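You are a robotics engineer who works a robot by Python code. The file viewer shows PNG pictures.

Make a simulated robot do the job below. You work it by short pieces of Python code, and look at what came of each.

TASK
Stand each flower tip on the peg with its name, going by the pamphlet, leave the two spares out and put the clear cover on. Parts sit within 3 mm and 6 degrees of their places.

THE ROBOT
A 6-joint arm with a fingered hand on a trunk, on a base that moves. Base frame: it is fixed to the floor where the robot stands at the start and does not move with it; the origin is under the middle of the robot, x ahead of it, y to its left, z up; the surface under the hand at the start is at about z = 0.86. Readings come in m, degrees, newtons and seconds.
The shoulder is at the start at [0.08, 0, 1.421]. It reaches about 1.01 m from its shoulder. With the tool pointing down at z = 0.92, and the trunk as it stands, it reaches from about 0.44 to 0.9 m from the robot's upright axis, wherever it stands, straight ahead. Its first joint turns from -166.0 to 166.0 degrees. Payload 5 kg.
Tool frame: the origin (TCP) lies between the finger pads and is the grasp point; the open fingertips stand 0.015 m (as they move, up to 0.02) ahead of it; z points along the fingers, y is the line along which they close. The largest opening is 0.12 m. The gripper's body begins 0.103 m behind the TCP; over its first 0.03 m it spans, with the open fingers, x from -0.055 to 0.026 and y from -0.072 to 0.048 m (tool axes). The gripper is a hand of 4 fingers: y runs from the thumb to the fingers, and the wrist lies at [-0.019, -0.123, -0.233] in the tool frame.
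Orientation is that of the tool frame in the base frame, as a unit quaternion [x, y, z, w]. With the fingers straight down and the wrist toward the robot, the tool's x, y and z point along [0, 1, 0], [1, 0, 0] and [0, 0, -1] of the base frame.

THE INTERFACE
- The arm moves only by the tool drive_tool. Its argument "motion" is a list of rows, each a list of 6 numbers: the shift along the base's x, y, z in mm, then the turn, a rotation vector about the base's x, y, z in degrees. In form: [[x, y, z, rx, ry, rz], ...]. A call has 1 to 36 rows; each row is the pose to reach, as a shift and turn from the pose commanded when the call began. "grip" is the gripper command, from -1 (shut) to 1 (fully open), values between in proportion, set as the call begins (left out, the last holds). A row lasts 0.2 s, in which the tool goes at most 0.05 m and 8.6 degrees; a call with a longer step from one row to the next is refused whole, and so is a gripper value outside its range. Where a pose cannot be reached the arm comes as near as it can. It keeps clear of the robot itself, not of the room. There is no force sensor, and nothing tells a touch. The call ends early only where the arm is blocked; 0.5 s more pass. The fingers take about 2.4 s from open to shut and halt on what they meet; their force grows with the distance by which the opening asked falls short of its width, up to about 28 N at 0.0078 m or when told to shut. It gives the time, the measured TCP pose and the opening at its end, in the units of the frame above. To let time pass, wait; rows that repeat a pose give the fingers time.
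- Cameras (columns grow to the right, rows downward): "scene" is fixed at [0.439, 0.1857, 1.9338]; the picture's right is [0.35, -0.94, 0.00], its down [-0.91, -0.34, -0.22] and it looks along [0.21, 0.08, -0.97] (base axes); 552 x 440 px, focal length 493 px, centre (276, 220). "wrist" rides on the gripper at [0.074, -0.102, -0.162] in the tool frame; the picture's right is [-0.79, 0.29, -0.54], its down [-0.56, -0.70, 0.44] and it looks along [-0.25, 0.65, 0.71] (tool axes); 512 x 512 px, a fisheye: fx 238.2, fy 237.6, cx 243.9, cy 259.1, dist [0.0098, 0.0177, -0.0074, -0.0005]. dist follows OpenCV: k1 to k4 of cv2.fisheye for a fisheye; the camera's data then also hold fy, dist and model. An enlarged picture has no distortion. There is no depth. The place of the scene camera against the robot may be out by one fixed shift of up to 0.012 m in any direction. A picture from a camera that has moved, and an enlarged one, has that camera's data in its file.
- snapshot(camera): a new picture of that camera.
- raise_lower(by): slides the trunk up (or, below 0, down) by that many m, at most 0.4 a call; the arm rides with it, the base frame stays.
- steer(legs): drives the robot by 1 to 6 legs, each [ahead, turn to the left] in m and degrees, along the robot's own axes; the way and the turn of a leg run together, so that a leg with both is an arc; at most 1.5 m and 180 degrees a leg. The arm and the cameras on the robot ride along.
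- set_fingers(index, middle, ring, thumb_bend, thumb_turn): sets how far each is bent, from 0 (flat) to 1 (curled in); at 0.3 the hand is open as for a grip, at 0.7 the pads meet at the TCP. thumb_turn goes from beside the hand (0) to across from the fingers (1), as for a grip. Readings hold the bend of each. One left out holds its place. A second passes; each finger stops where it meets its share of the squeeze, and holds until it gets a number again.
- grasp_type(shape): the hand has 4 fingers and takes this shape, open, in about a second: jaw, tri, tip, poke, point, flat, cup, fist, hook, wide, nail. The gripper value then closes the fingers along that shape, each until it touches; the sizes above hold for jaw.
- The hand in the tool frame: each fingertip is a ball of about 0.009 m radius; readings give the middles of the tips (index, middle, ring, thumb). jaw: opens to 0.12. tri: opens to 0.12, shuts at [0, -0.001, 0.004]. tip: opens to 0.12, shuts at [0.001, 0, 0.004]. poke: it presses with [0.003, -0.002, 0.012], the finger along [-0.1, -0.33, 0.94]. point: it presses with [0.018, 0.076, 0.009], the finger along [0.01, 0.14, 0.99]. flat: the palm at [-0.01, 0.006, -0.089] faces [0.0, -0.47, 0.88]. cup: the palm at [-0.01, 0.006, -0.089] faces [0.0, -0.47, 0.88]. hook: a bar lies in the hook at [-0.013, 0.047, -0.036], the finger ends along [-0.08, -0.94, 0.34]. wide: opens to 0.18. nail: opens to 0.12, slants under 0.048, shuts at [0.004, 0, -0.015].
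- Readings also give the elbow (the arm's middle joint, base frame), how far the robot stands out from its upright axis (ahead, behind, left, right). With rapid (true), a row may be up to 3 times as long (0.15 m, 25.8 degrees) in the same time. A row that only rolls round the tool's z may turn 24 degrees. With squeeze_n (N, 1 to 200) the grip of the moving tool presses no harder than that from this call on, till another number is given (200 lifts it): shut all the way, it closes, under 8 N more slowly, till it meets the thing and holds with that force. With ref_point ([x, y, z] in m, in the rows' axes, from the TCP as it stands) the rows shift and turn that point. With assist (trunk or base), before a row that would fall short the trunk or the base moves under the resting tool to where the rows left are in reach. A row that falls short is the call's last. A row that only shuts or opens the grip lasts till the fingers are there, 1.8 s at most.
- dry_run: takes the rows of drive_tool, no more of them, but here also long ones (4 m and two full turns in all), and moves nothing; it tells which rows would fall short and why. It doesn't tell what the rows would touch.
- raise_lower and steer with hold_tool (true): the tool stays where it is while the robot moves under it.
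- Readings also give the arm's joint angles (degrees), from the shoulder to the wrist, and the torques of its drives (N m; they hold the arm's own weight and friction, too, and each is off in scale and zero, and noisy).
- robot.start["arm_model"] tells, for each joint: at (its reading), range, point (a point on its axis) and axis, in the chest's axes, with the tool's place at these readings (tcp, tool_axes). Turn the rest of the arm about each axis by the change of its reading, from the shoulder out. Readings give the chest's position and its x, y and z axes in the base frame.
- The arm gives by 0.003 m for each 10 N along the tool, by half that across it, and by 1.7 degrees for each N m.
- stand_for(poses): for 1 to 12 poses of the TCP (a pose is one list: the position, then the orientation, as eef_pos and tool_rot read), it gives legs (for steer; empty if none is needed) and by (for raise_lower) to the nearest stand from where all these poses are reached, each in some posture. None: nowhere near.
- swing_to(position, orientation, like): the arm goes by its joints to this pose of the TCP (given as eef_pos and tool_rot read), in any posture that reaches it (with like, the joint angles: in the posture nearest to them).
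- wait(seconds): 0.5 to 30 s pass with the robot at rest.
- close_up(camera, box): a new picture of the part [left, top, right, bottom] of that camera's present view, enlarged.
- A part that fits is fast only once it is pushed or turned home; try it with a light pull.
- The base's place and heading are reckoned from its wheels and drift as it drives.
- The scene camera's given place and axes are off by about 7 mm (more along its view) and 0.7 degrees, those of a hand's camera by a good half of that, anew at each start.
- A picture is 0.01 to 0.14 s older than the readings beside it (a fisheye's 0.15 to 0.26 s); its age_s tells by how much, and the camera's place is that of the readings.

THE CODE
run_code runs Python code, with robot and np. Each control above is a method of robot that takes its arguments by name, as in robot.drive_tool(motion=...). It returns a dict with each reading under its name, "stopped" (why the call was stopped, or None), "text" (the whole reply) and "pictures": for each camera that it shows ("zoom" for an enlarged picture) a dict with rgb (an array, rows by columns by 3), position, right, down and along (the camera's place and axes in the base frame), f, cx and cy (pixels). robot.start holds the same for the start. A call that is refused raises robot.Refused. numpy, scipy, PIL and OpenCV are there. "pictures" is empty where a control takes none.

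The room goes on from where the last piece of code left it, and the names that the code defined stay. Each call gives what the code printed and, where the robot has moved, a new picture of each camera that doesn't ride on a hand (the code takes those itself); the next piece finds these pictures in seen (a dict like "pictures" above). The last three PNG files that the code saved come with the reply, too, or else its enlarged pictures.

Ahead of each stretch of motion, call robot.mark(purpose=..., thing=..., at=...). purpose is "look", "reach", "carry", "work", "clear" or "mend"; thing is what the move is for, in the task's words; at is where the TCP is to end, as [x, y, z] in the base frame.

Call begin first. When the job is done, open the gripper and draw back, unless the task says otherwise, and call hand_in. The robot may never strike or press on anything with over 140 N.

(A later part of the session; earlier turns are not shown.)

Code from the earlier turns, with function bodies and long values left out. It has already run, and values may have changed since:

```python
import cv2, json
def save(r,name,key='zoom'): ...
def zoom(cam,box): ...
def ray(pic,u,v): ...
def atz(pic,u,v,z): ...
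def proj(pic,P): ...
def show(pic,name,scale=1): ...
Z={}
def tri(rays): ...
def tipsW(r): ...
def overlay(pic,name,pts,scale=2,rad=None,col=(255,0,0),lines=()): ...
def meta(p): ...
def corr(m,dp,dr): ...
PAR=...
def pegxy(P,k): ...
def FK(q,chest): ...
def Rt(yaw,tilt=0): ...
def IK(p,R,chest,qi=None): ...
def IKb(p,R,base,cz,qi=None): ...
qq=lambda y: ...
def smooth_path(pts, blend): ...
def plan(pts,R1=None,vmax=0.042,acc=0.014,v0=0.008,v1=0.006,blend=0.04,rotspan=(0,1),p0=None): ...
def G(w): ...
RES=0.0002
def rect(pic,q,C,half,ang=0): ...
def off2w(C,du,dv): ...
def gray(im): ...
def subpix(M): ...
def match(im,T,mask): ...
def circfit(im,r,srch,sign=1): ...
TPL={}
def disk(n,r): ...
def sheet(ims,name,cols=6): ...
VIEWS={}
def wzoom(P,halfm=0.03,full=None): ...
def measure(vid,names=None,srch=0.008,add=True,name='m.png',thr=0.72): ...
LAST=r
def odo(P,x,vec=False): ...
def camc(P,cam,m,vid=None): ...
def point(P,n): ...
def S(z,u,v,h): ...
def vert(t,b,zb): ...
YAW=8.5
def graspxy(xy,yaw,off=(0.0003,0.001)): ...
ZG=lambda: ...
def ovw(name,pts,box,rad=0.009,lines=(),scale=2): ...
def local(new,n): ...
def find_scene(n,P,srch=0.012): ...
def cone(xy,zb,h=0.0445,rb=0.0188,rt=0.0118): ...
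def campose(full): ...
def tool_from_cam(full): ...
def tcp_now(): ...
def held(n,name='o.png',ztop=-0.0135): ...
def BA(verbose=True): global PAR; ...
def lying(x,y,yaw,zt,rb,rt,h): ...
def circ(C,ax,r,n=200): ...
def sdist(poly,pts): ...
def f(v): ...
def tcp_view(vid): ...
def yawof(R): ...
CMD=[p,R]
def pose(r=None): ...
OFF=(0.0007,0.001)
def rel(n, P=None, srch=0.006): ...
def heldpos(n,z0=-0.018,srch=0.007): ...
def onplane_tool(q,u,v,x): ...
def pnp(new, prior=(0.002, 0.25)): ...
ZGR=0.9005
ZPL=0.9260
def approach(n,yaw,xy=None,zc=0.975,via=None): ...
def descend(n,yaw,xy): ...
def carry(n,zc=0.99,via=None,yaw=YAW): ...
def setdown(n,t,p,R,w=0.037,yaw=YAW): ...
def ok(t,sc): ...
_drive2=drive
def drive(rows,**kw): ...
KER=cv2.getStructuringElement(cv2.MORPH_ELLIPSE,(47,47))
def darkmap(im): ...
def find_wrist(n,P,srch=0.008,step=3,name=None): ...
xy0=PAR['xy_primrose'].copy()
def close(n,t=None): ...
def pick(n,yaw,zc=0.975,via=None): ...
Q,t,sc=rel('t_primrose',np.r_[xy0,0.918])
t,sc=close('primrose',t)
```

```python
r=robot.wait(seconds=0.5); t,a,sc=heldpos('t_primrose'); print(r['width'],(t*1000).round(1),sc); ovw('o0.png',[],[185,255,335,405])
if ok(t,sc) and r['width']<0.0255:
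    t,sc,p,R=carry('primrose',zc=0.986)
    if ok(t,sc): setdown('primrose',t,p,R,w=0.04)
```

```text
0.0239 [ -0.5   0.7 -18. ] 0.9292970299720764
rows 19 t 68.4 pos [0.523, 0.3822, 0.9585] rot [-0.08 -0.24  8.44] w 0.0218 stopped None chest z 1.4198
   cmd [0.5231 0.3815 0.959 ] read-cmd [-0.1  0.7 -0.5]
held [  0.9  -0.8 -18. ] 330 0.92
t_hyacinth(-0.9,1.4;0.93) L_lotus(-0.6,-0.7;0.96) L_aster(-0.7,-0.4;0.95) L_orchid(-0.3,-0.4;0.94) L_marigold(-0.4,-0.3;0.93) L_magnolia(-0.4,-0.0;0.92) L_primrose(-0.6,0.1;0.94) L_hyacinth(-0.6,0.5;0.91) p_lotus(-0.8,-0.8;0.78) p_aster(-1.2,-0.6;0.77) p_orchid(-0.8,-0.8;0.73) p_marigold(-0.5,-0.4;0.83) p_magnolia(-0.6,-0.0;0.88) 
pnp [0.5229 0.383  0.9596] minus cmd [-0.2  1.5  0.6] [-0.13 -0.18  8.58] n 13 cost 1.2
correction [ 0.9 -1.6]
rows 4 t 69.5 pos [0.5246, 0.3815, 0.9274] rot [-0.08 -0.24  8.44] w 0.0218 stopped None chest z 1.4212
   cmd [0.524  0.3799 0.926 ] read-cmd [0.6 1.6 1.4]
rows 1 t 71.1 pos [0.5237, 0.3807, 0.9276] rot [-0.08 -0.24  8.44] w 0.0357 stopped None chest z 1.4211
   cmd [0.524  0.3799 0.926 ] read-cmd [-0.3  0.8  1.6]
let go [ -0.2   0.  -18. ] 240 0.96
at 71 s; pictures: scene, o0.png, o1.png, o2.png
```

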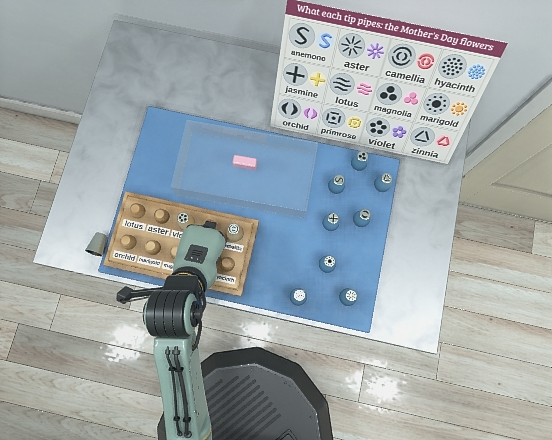

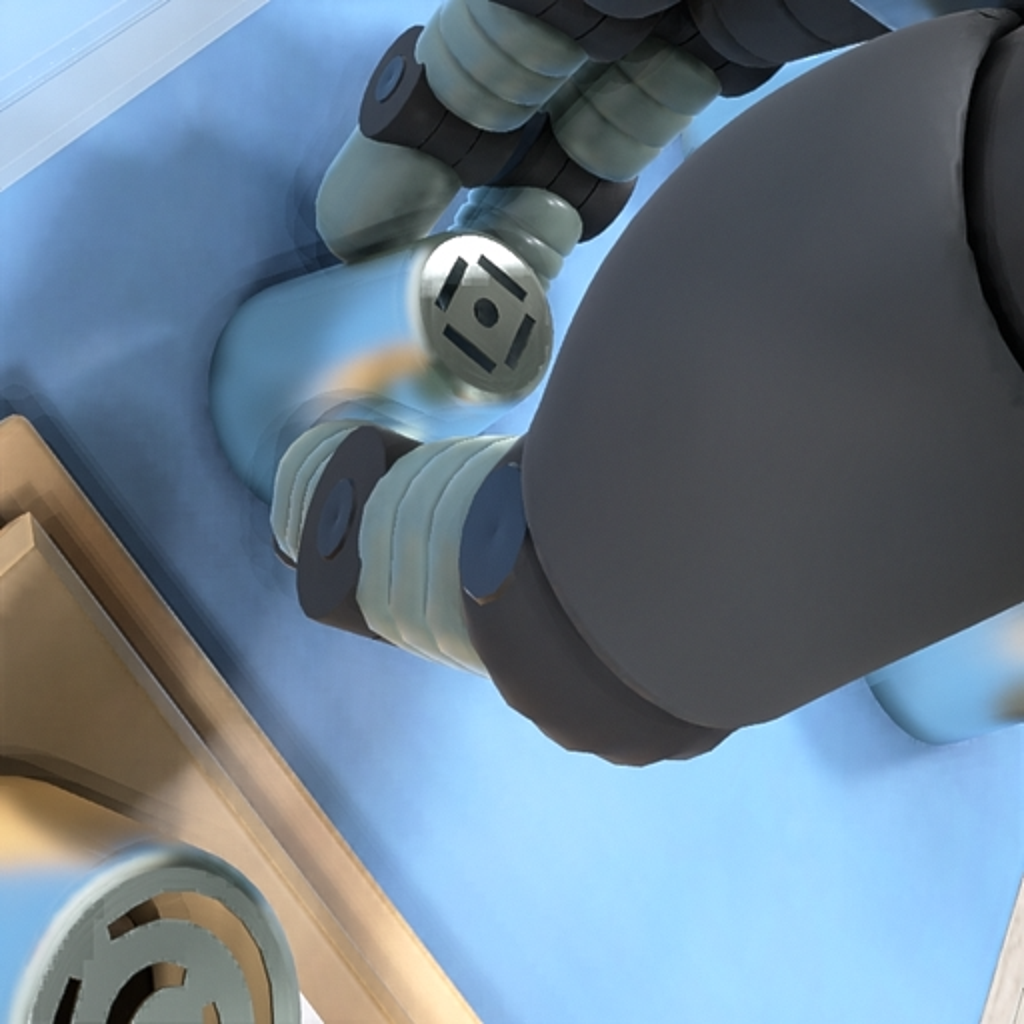

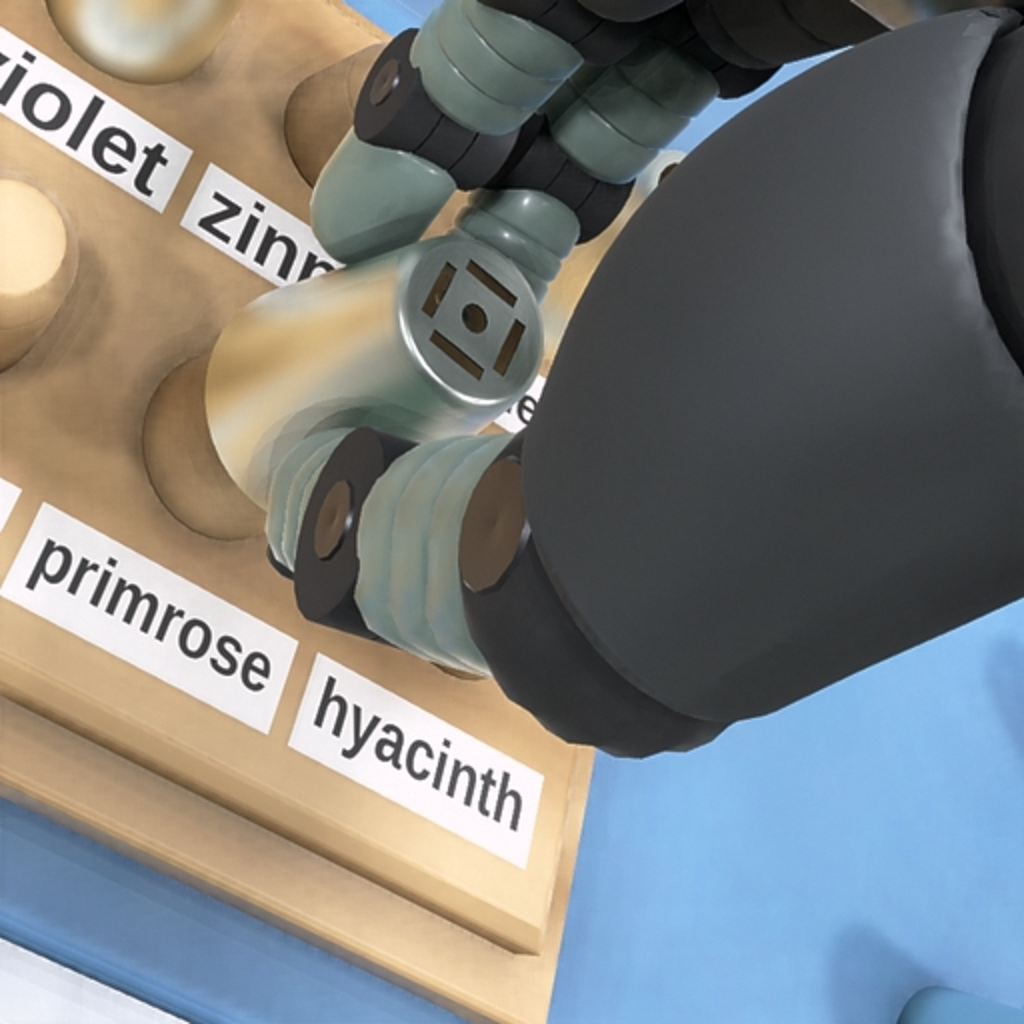

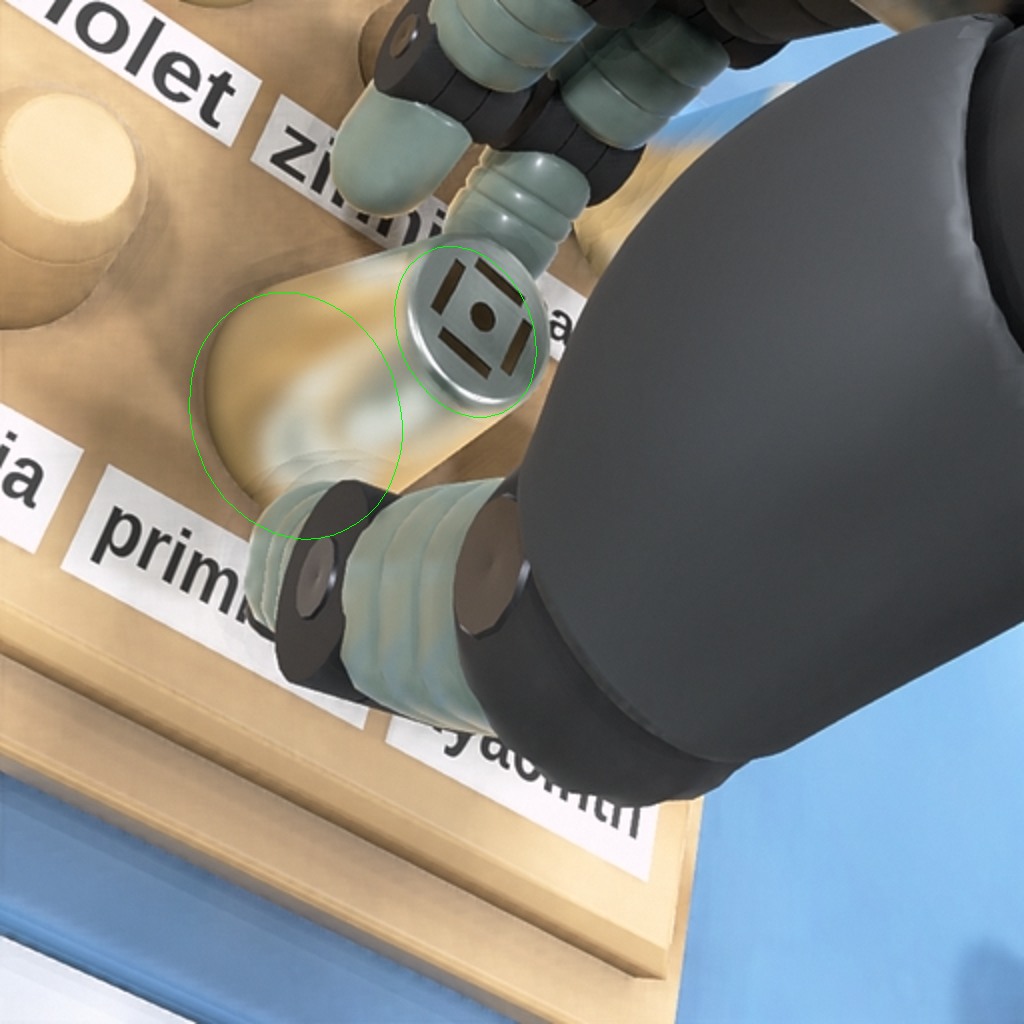

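```python
def close(n,t=None):
    rows=[[0]*6]
    if t is not None and abs(t[0]-0.0005)>0.0015:
        d=CMD[1].apply([0.8*(t[0]-0.0005),0,0])*1000; d[2]=0; rows=[[*d,0,0,0]]*4
    r=drive(rows,grip=G(0.0226),squeeze_n=7); t,a,sc=heldpos('t_'+n); print('held',(t*1000).round(1),a,round(sc,2)); ovw('o0.png',[],[185,255,335,405]); return t,sc
def approach(n,yaw,xy=None,zc=0.975,via=None):
    xy=PAR['xy_'+n] if xy is None else np.array(xy); g=graspxy(xy,yaw,OFF); p,R=pose()
    robot.mark(purpose='reach',thing=n+' tip',at=[*g,ZGR])
    pts=[[p[0],p[1],zc]]+(via or [])+[[*g,zc],[*g,0.94]]
    drive(plan(pts,Rt(yaw),blend=[0.018]+[0.05]*len(via or [])+[0.03],rotspan=(0.12,0.85)),grip=G(0.044))
    Q,t,sc=rel('t_'+n,np.r_[xy,0.918]); assert sc>0.65
    return Q[:2]
def job(n,yaw=YAW,w=0.04,via=None,via2=None,zc=0.988):
    t,sc=pick(n,yaw,via=via)
    if not(ok(t,sc) and LAST['width']<0.0262): print('STOP after pick'); return
    t,sc,p,R=carry(n,zc=zc,via=via2)
    if not ok(t,sc): print('STOP after carry'); return
    setdown(n,t,p,R,w=w)
job('hyacinth')
```

```text
rows 10 t 73.5 pos [0.5225, 0.1644, 0.9399] rot [-0.16 -0.16  8.44] w 0.0395 stopped None chest z 1.4211
   cmd [0.5233 0.1632 0.94  ] read-cmd [-0.8  1.2 -0.1]
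rel t_hyacinth [-0.7 -0.4 22. ] ang 0 score 0.91 -> world [0.523  0.1623 0.918 ]
rows 4 t 74.8 pos [0.5222, 0.1631, 0.9012] rot [-0.08 -0.24  8.44] w 0.0395 stopped None chest z 1.4211
   cmd [0.5224 0.162  0.9005] read-cmd [-0.2  1.1  0.7]
rel t_hyacinth [ -2.2   3.  -17.5] ang 0 score 0.92 -> world [0.5257 0.1603 0.918 ]
rows 4 t 76.0 pos [0.5225, 0.1611, 0.9009] rot [-0.08 -0.24  8.44] w 0.025 stopped None chest z 1.4211
   cmd [0.5228 0.1598 0.9005] read-cmd [-0.3  1.3  0.4]
held [  0.1   0.8 -18. ] 0 0.91
rows 11 t 78.7 pos [0.5311, 0.3297, 0.9589] rot [-0.08 -0.24  8.44] w 0.0238 stopped None chest z 1.4211
   cmd [0.5311 0.3282 0.959 ] read-cmd [-0.   1.5 -0.1]
held [ -0.7   2.7 -18. ] 300 0.74
t_marigold(0.4,-0.7;0.97) L_lotus(0.6,-1.8;0.97) L_aster(0.5,-1.7;0.95) L_orchid(0.7,-1.7;0.95) L_marigold(0.7,-1.6;0.94) L_magnolia(0.6,-1.5;0.94) L_primrose(0.6,-1.5;0.95) L_hyacinth(0.6,-1.3;0.94) p_lotus(0.5,-2.0;0.72) p_aster(0.4,-1.6;0.82) p_zinnia(0.1,-1.3;0.79) p_orchid(0.3,-2.0;0.73) p_marigold(0.6,-1.4;0.78) p_magnolia(0.5,-1.5;0.86) 
pnp [0.5321 0.3296 0.9581] minus cmd [ 1.   1.4 -0.9] [-0.14 -0.18  8.56] n 14 cost 2.2
correction [-2.2 -0.9]
rows 4 t 80.0 pos [0.5299, 0.3279, 0.9286] rot [-0.08 -0.24  8.44] w 0.0246 stopped None chest z 1.4211
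   cmd [0.5289 0.3273 0.926 ] read-cmd [1.  0.6 2.6]
rows 1 t 81.3 pos [0.5298, 0.328, 0.9286] rot [-0.08 -0.24  8.44] w 0.0388 stopped None chest z 1.4211
   cmd [0.5289 0.3273 0.926 ] read-cmd [0.9 0.7 2.6]
let go [  0.6   0.9 -18. ] 6 0.89
at 81 s; pictures: scene, o0.png, o1.png, o2.png
```

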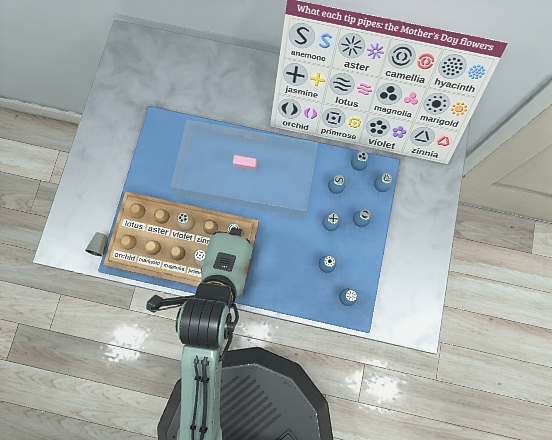

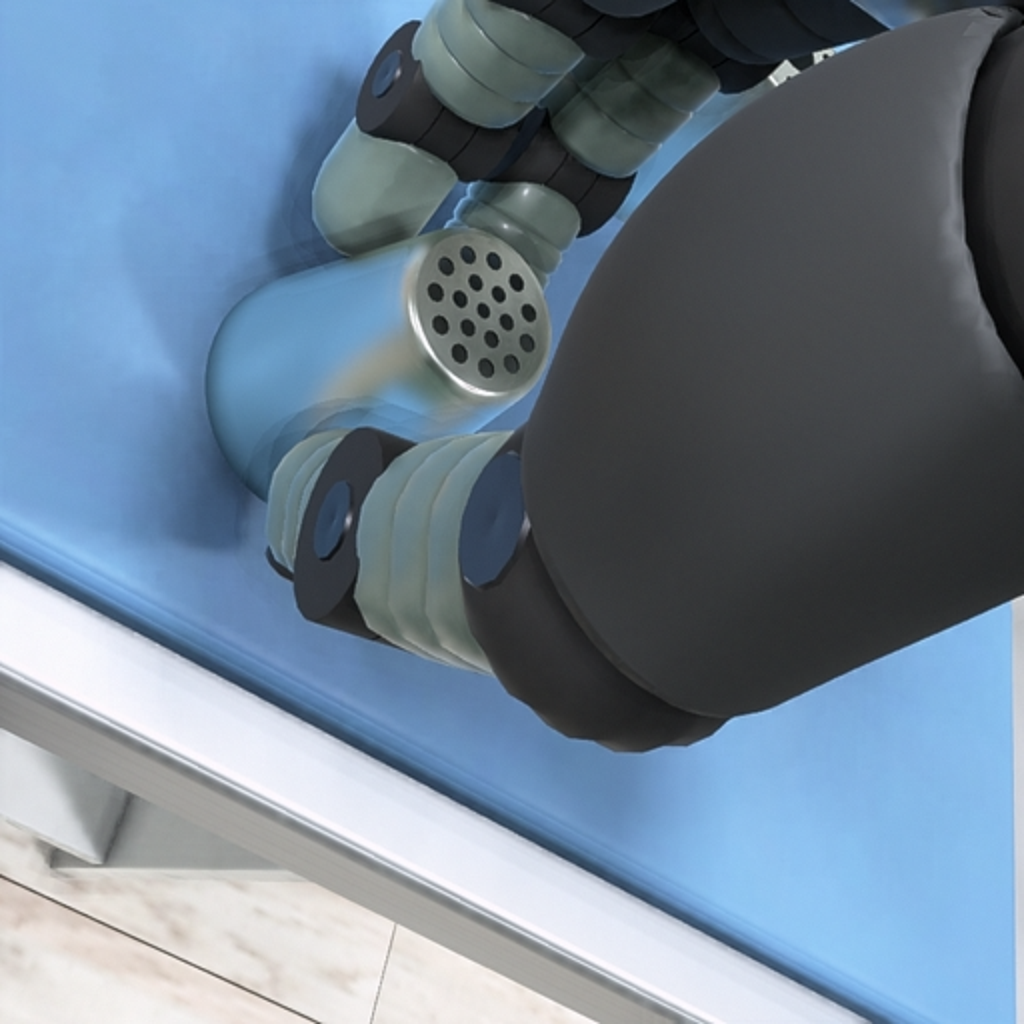

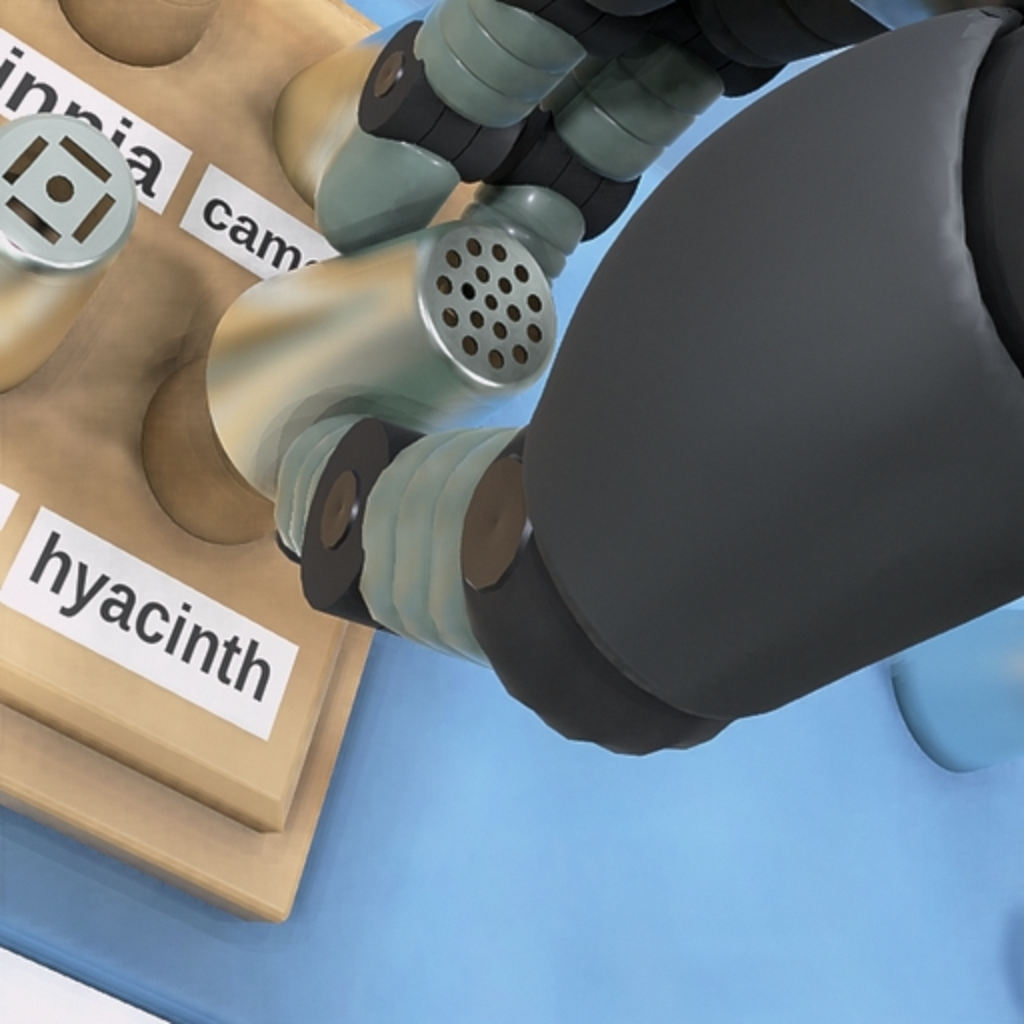

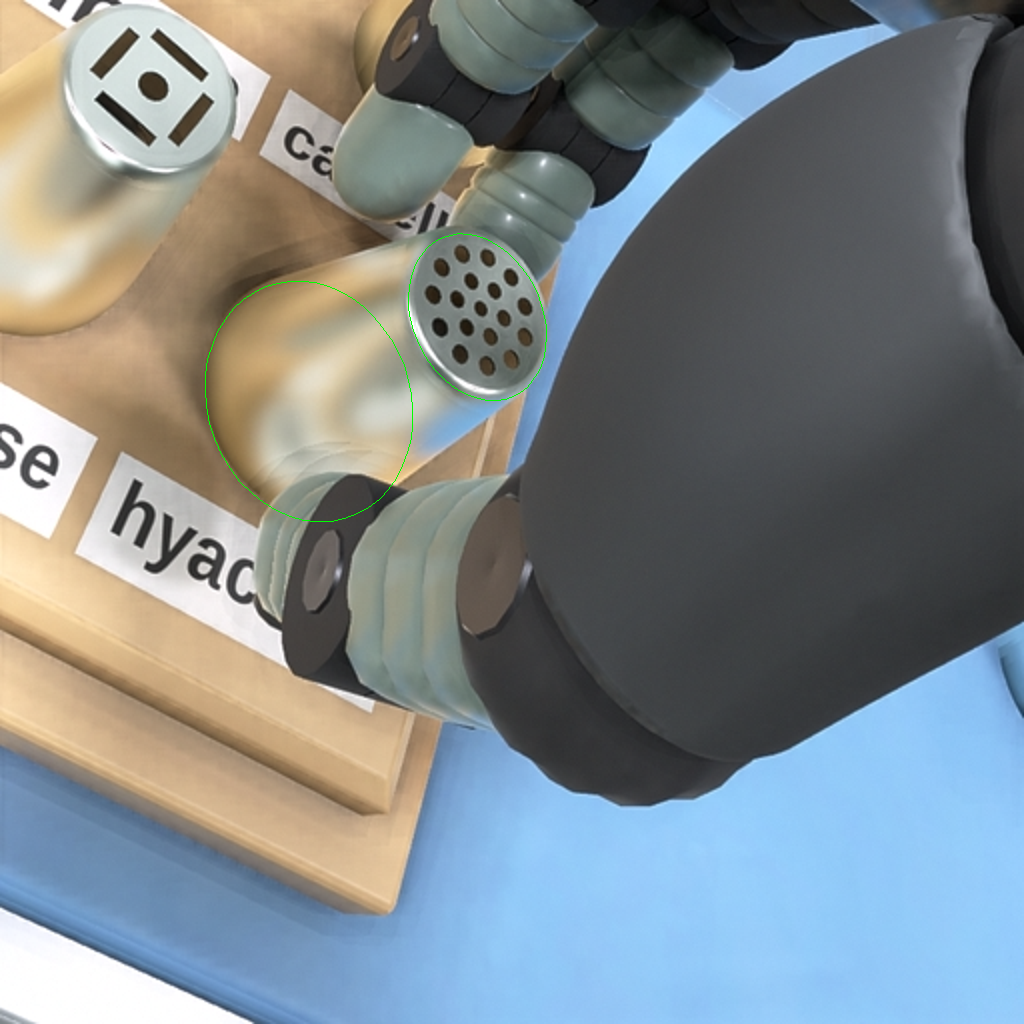

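```python
def pick(n,yaw,zc=0.975,via=None):
    xy0=PAR['xy_'+n].copy(); xy=approach(n,yaw,xy0,zc,via); xy=xy+(Rt(yaw)@np.array([-0.0008,0.002,0]))[:2]
    t=descend(n,yaw,0.6*xy+0.4*xy0)
    if abs(t[0]-0.0007)<0.0035 and abs(t[1])<0.004: return close(n,t)
    print('not closed'); ovw('o0.png',[],[185,255,335,405]); return t,0
job('zinnia',w=0.037)
```

```text
rows 14 t 84.5 pos [0.8263, 0.0755, 0.9411] rot [-0.16 -0.16  8.44] w 0.0432 stopped None chest z 1.4211
   cmd [0.8276 0.0743 0.94  ] read-cmd [-1.3  1.2  1.1]
rel t_zinnia [-0.4  3.3 22. ] ang 0 score 0.91 -> world [0.8309 0.0743 0.918 ]
rows 4 t 85.6 pos [0.8308, 0.0756, 0.9001] rot [-0.16 -0.16  8.44] w 0.0432 stopped None chest z 1.4211
   cmd [0.8303 0.0735 0.9005] read-cmd [ 0.5  2.1 -0.4]
rel t_zinnia [  1.2  -2.2 -17.5] ang 0 score 0.9 -> world [0.8279 0.0744 0.918 ]
rows 1 t 87.1 pos [0.8304, 0.0756, 0.9001] rot [-0.08 -0.24  8.44] w 0.0253 stopped None chest z 1.4211
   cmd [0.8303 0.0735 0.9005] read-cmd [ 0.1  2.1 -0.4]
held [ -1.7   1.2 -18. ] 0 0.91
rows 17 t 91.0 pos [0.5928, 0.3909, 0.9592] rot [-0.16 -0.16  8.44] w 0.0236 stopped None chest z 1.4211
   cmd [0.5921 0.3918 0.959 ] read-cmd [ 0.7 -0.9  0.2]
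held [ -0.8   0.  -18. ] 0 0.86
t_marigold(1.1,2.2;0.96) L_lotus(0.8,1.0;0.97) L_aster(0.8,1.1;0.96) L_zinnia(0.9,1.3;0.94) L_camellia(1.0,1.4;0.92) L_marigold(0.9,1.0;0.94) L_magnolia(0.9,1.1;0.93) L_primrose(1.0,1.2;0.95) L_hyacinth(1.0,1.4;0.92) p_lotus(0.6,0.8;0.75) p_aster(0.6,1.1;0.82) p_orchid(0.8,0.9;0.82) p_marigold(1.0,1.1;0.84) p_magnolia(0.9,1.2;0.86) 
pnp [0.5931 0.3916 0.9589] minus cmd [ 0.9 -0.2 -0.1] [-0.16 -0.2   8.51] n 14 cost 0.9
correction [-0.9  1. ]
rows 4 t 92.3 pos [0.592, 0.3928, 0.9268] rot [-0.16 -0.32  8.44] w 0.0222 stopped None chest z 1.4211
   cmd [0.5913 0.3928 0.926 ] read-cmd [0.7 0.  0.8]
rows 1 t 93.7 pos [0.5905, 0.3937, 0.9273] rot [-0.08 -0.24  8.44] w 0.0361 stopped None chest z 1.4211
   cmd [0.5913 0.3928 0.926 ] read-cmd [-0.8  0.9  1.3]
let go [ -2.4   2.  -18. ] 6 0.86
at 94 s; pictures: scene, o0.png, o1.png, o2.png
```

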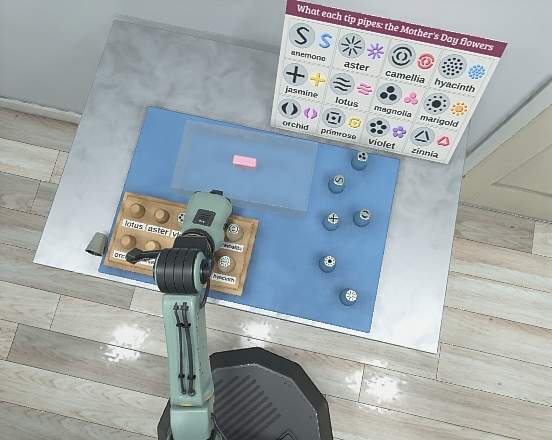

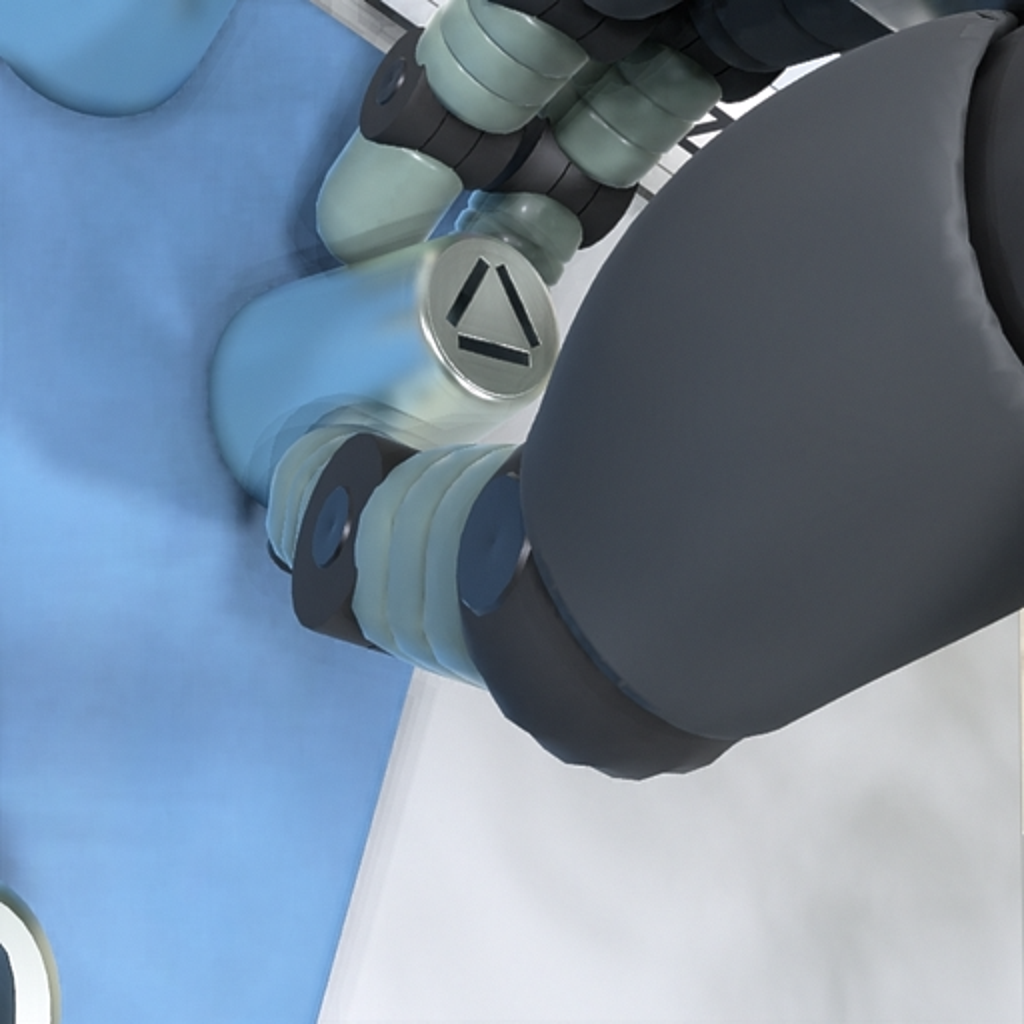

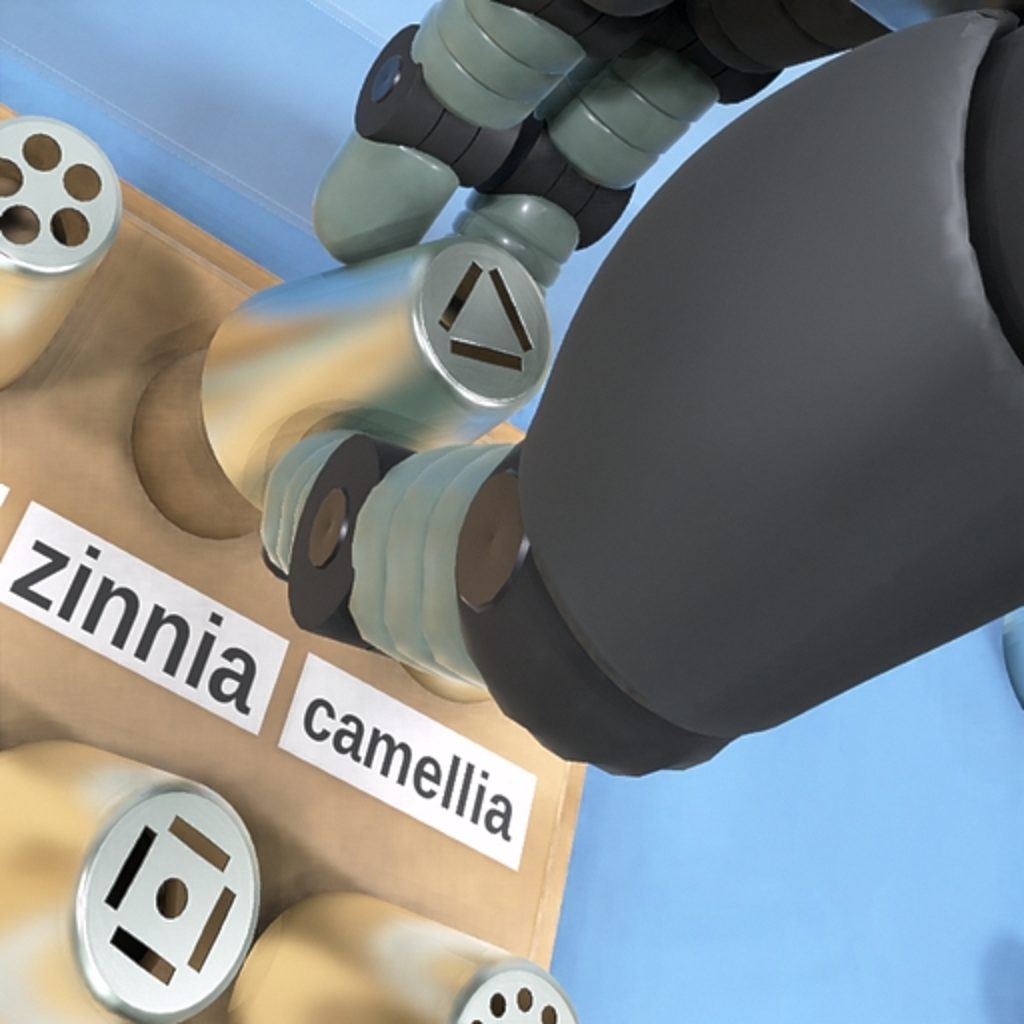

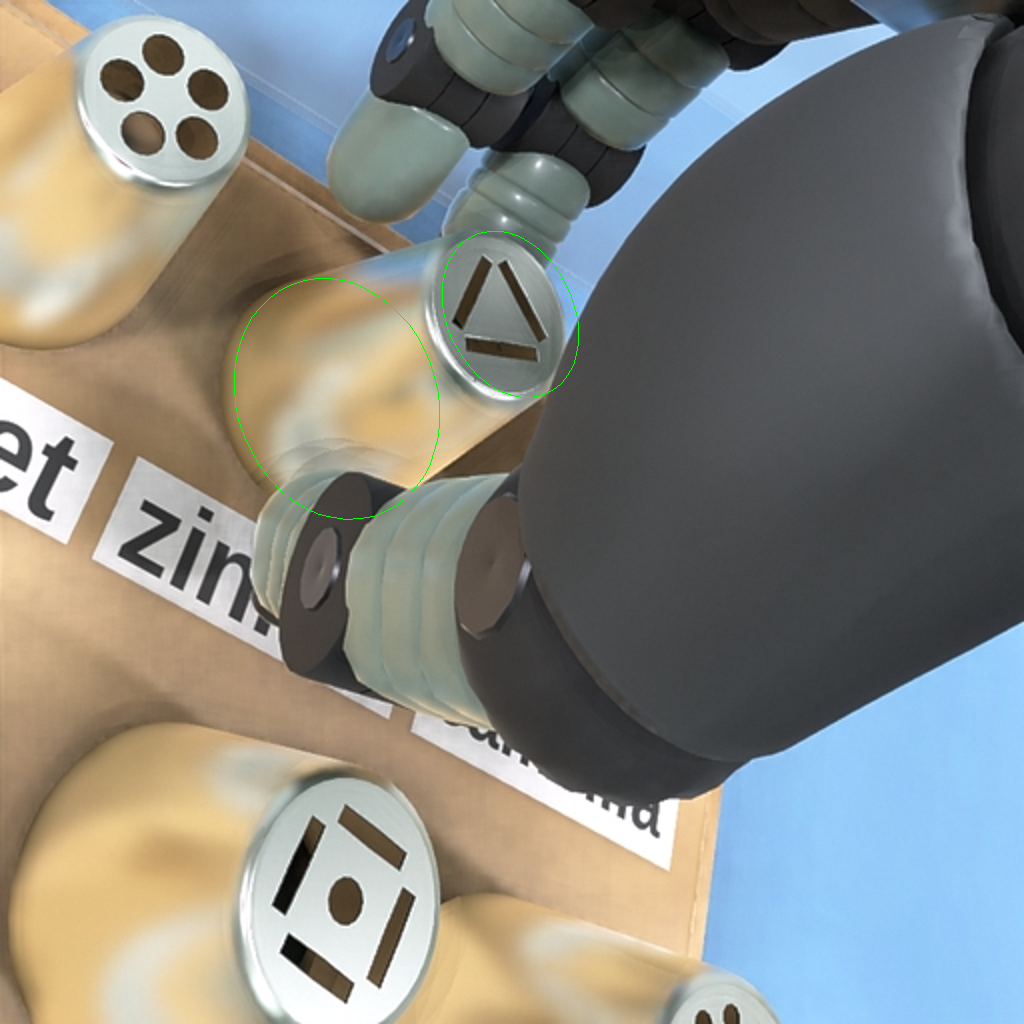

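```python
q3=camc(PAR,'w',meta(VIEWS[3]),3); q6=camc(PAR,'w',meta(VIEWS[6]),6); qs=camc(PAR,'s',meta(robot.start['pictures']['scene']))
Pb,e=tri([ray(camc(PAR,'s',meta(Z['c3'])),180,10.5),ray(q3,351.5,372.5)]); print('foot left',Pb.round(4),e)
Pt,e=tri([ray(qs,287.5,-2),ray(q6,420,170.5)]); print('top left',Pt.round(4),e)
Pr=atz(qs,448,164.5,Pb[2]); print('foot right',Pr.round(4))
n=np.cross(Pr-Pb,Pt-Pb); n/=np.linalg.norm(n); n*=-np.sign(n[0]); print(n)
for yaw in (8.5,-20,-40):
    R=Rt(yaw); p=np.r_[PAR['xy_magnolia'],ZGR]
    print(yaw,[round(float((p+R@np.array(a)-Pb)@n-r_),4) for a,r_ in [((0.0115,0.032,0.004),0.0095),((0.0115,0.042,-0.009),0.014),((0.0115,0.053,-0.036),0.015),((-0.011,0.042,-0.009),0.014),((-0.011,0.055,-0.036),0.015),((-0.036,0.04,-0.04),0.015)]])
```

```text
foot left [0.8696 0.3632 0.869 ] [np.float64(0.0012659895219962335), np.float64(0.001265989521996177)]
top left [1.0194 0.3853 1.1235] [np.float64(0.0004719200097456929), np.float64(0.00047192000974573966)]
foot right [ 0.9298 -0.0511  0.869 ]
[-0.85059329 -0.12349601  0.51111623]
8.5 [0.0152, 0.0087, 0.0121, 0.0087, 0.0103, 0.0251]
-20 [0.0137, 0.0083, 0.0128, 0.0175, 0.0204, 0.044]
-40 [0.017, 0.0134, 0.0199, 0.0278, 0.0332, 0.0598]
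at 94 s; pictures: none, as the robot has not moved
```

```python
def pick(n,yaw,zc=0.975,via=None):
    xy0=PAR['xy_'+n].copy(); xy=approach(n,yaw,xy0,zc,via); assert np.linalg.norm(xy-xy0)<0.005
    t=descend(n,yaw,0.25*xy+0.75*xy0)
    if abs(t[0]-0.0007)<0.0035 and abs(t[1])<0.004: return close(n,t)
    print('not closed'); ovw('o0.png',[],[185,255,335,405]); return t,0
def setdown(n,t,p,R,w=0.037,yaw=YAW):
    pg=pegxy(PAR,n); tt=np.array([0.0003+0.2*t[0],0.0004+0.2*t[1],0.01]); d=0.7*(pg-(p+R.apply(tt))[:2]); print('correction',(d*1000).round(1)); assert np.abs(d).max()<0.004
    g=CMD[0][:2]+d
    drive(plan([[*g,0.945],[*g,ZPL]],Rt(yaw),blend=0.005,vmax=0.012,v0=0.006,v1=0.003,acc=0.006))
    robot.mark(purpose='clear',thing=n+' tip',at=[*g,0.975])
    drive([[0]*6],grip=G(w))
    t,a,sc=heldpos('t_'+n); print('let go',(t*1000).round(1),a,round(sc,2)); ovw('o2.png',[],[185,255,335,405])
job('magnolia',w=0.038)
```

```text
rows 14 t 96.9 pos [0.8557, 0.1394, 0.9393] rot [-0.16 -0.16  8.44] w 0.0425 stopped None chest z 1.4211
   cmd [0.8563 0.14   0.94  ] read-cmd [-0.6 -0.6 -0.7]
rel t_magnolia [ 0.4  1.2 22. ] ang 120 score 0.98 -> world [0.8574 0.1406 0.918 ]
rows 4 t 98.1 pos [0.8571, 0.1388, 0.8999] rot [-0.16 -0.16  8.44] w 0.0425 stopped None chest z 1.4211
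   cmd [0.8563 0.1399 0.9005] read-cmd [ 0.8 -1.1 -0.6]
rel t_magnolia [ -0.4   2.2 -17.5] ang 240 score 0.97 -> world [0.8586 0.1399 0.918 ]
rows 1 t 99.6 pos [0.857, 0.1391, 0.9002] rot [-0.08 -0.24  8.44] w 0.0259 stopped None chest z 1.4211
   cmd [0.8563 0.1399 0.9005] read-cmd [ 0.7 -0.8 -0.3]
held [ -0.2   1.2 -18. ] 240 0.95
rows 18 t 103.7 pos [0.5141, 0.4344, 0.9618] rot [-0.08 -0.24  8.44] w 0.0239 stopped None chest z 1.4211
   cmd [0.5152 0.4347 0.959 ] read-cmd [-1.1 -0.3  2.8]
held [  0.1  -0.7 -18. ] 120 0.95
L_lotus(-1.0,-0.5;0.96) L_aster(-1.1,-0.5;0.94) L_orchid(-1.0,-0.5;0.96) L_marigold(-1.0,-0.5;0.94) L_magnolia(-1.0,-0.6;0.95) L_primrose(-1.1,-0.5;0.92) L_hyacinth(-1.1,-0.4;0.93) p_lotus(-1.1,-0.6;0.76) p_aster(-1.2,-0.5;0.77) p_orchid(-1.2,-0.6;0.80) p_marigold(-1.0,-0.6;0.87) 
pnp [0.5145 0.4358 0.9601] minus cmd [-0.7  1.1  1.1] [-0.17 -0.2   8.54] n 11 cost 0.8
correction [ 0.6 -0.5]
rows 4 t 105.0 pos [0.5153, 0.4335, 0.9265] rot [-0.08 -0.24  8.44] w 0.0213 stopped None chest z 1.4209
   cmd [0.5158 0.4342 0.926 ] read-cmd [-0.5 -0.7  0.5]
rows 1 t 106.4 pos [0.5156, 0.4346, 0.9262] rot [-0.08 -0.24  8.44] w 0.035 stopped None chest z 1.4209
   cmd [0.5158 0.4342 0.926 ] read-cmd [-0.2  0.4  0.2]
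let go [ -0.6   0.2 -18. ] 120 0.96
at 106 s; pictures: scene, o0.png, o1.png, o2.png
```

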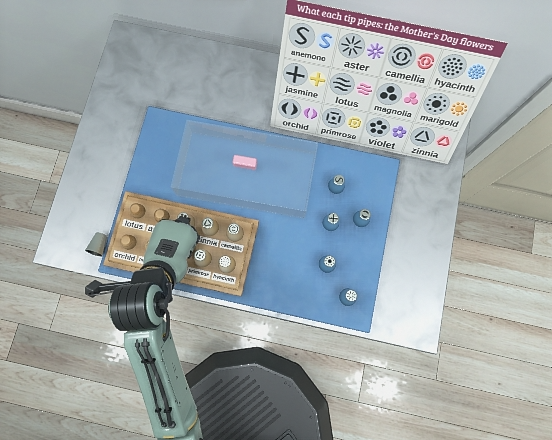

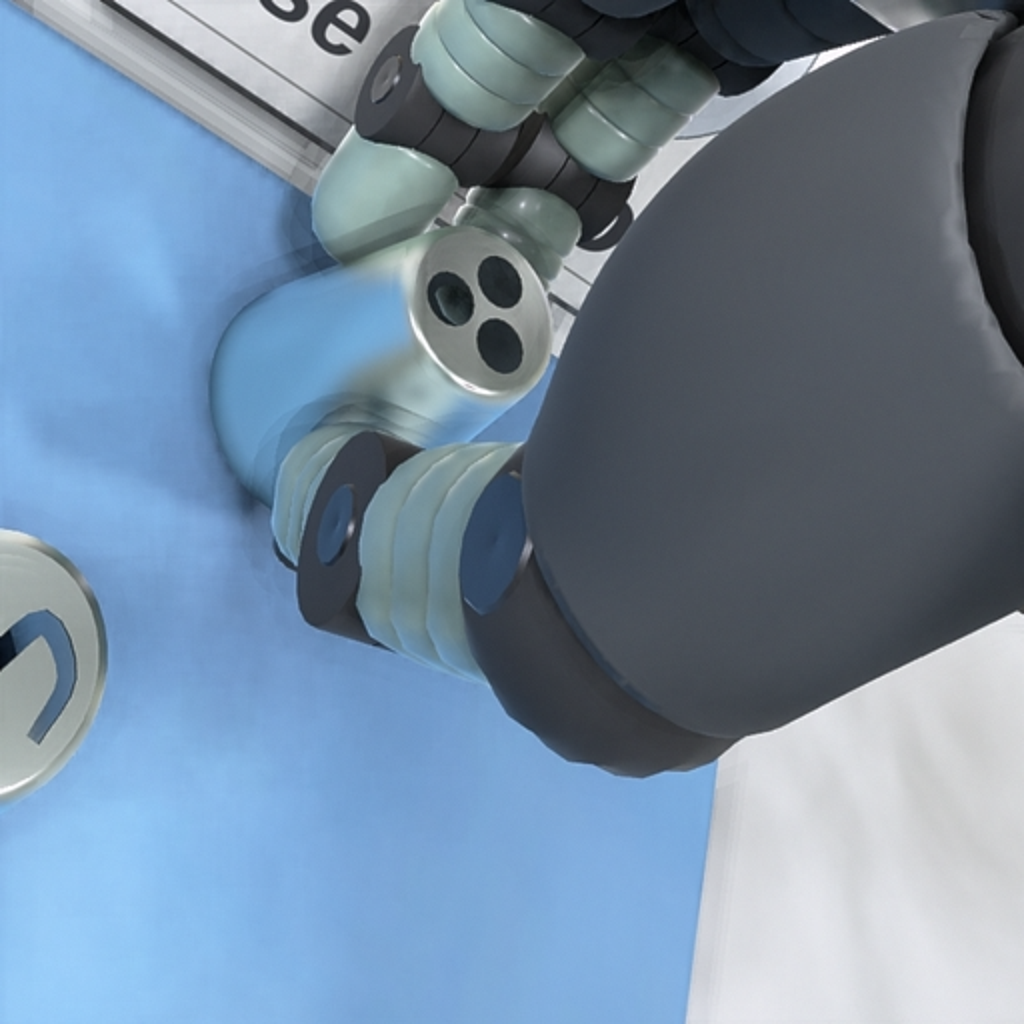

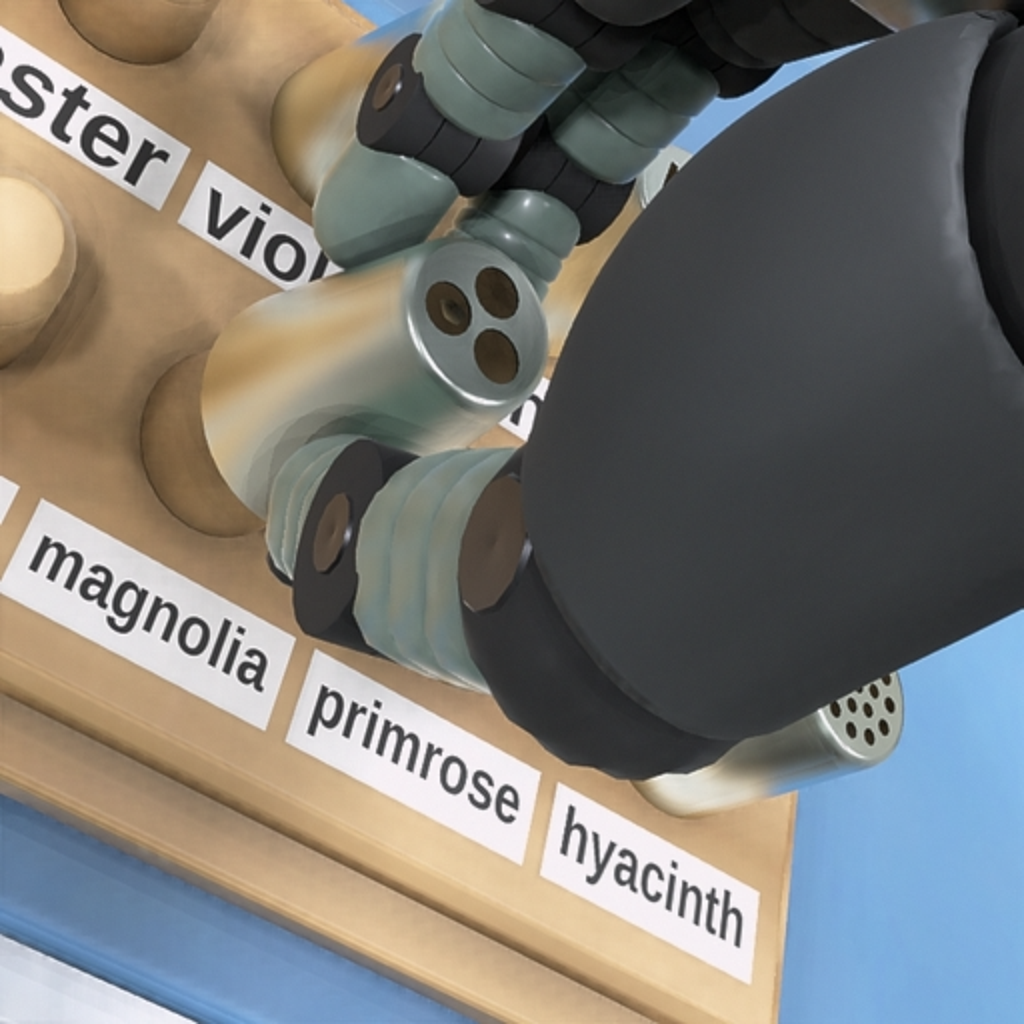

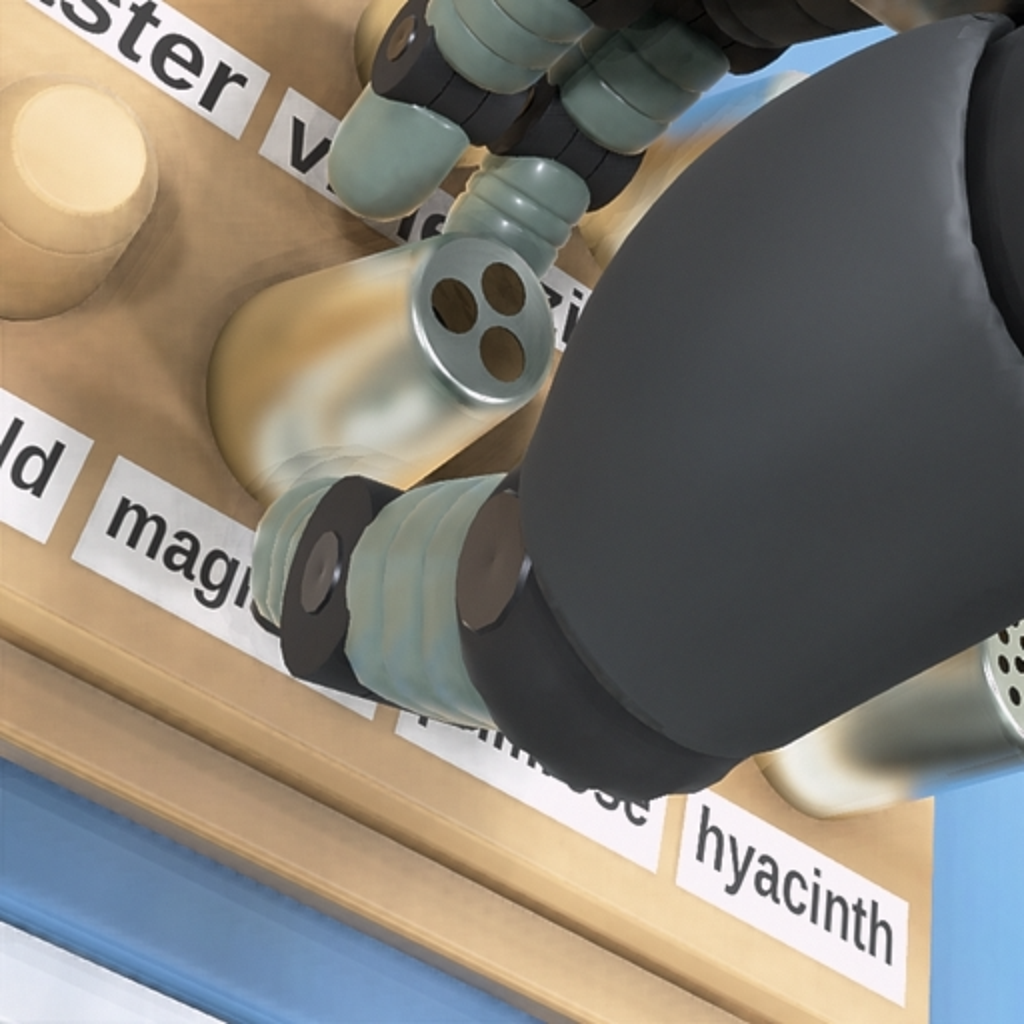

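```python
job('aster',w=0.036)
```

```text
rows 14 t 109.6 pos [0.5612, 0.0651, 0.9395] rot [-0.16 -0.16  8.44] w 0.0397 stopped None chest z 1.4209
   cmd [0.5608 0.0638 0.94  ] read-cmd [ 0.4  1.3 -0.5]
rel t_aster [-2.2  0.3 22. ] ang 45 score 0.95 -> world [0.5615 0.0617 0.918 ]
rows 4 t 111.0 pos [0.5595, 0.0634, 0.9026] rot [-0.08 -0.24  8.44] w 0.0397 stopped None chest z 1.4209
   cmd [0.5608 0.0631 0.9005] read-cmd [-1.3  0.3  2.1]
rel t_aster [ -1.6   2.5 -17.5] ang 225 score 0.97 -> world [0.5634 0.0619 0.918 ]
rows 4 t 112.3 pos [0.5597, 0.0624, 0.9022] rot [-0.08 -0.24  8.44] w 0.0253 stopped None chest z 1.4209
   cmd [0.561  0.0614 0.9005] read-cmd [-1.3  1.   1.7]
held [  0.3   0.7 -18. ] 180 0.9
rows 18 t 116.3 pos [0.5757, 0.5002, 0.9601] rot [-0.08 -0.24  8.44] w 0.0249 stopped None chest z 1.4209
   cmd [0.5762 0.4984 0.959 ] read-cmd [-0.5  1.8  1.1]
held [  0.3   1.9 -18. ] 132 0.86
L_lotus(-1.5,0.9;0.91) L_aster(-1.7,1.6;0.92) L_zinnia(-2.1,3.2;0.89) L_camellia(-2.3,4.1;0.87) L_orchid(-0.7,1.1;0.90) L_marigold(-0.9,1.8;0.89) L_magnolia(-1.1,2.6;0.88) L_primrose(-1.2,3.3;0.89) L_hyacinth(-1.4,4.2;0.88) p_lotus(-2.1,1.0;0.80) p_orchid(-1.2,1.0;0.82) p_marigold(-1.4,1.9;0.82) 
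pnp [0.5766 0.5    0.9625] minus cmd [0.4 1.6 3.5] [-0.27 -0.18  8.51] n 12 cost 1.6
correction [-0.5 -1. ]
rows 4 t 117.6 pos [0.5741, 0.4989, 0.9279] rot [-0.16 -0.32  8.44] w 0.0257 stopped None chest z 1.4209
   cmd [0.5756 0.4974 0.926 ] read-cmd [-1.5  1.5  1.9]
rows 1 t 119.3 pos [0.5741, 0.4976, 0.9266] rot [-0.08 -0.24  8.44] w 0.0367 stopped None chest z 1.4209
   cmd [0.5756 0.4974 0.926 ] read-cmd [-1.5  0.2  0.6]
let go [ -0.7   2.1 -18. ] 222 0.94
at 119 s; pictures: scene, o0.png, o1.png, o2.png
```

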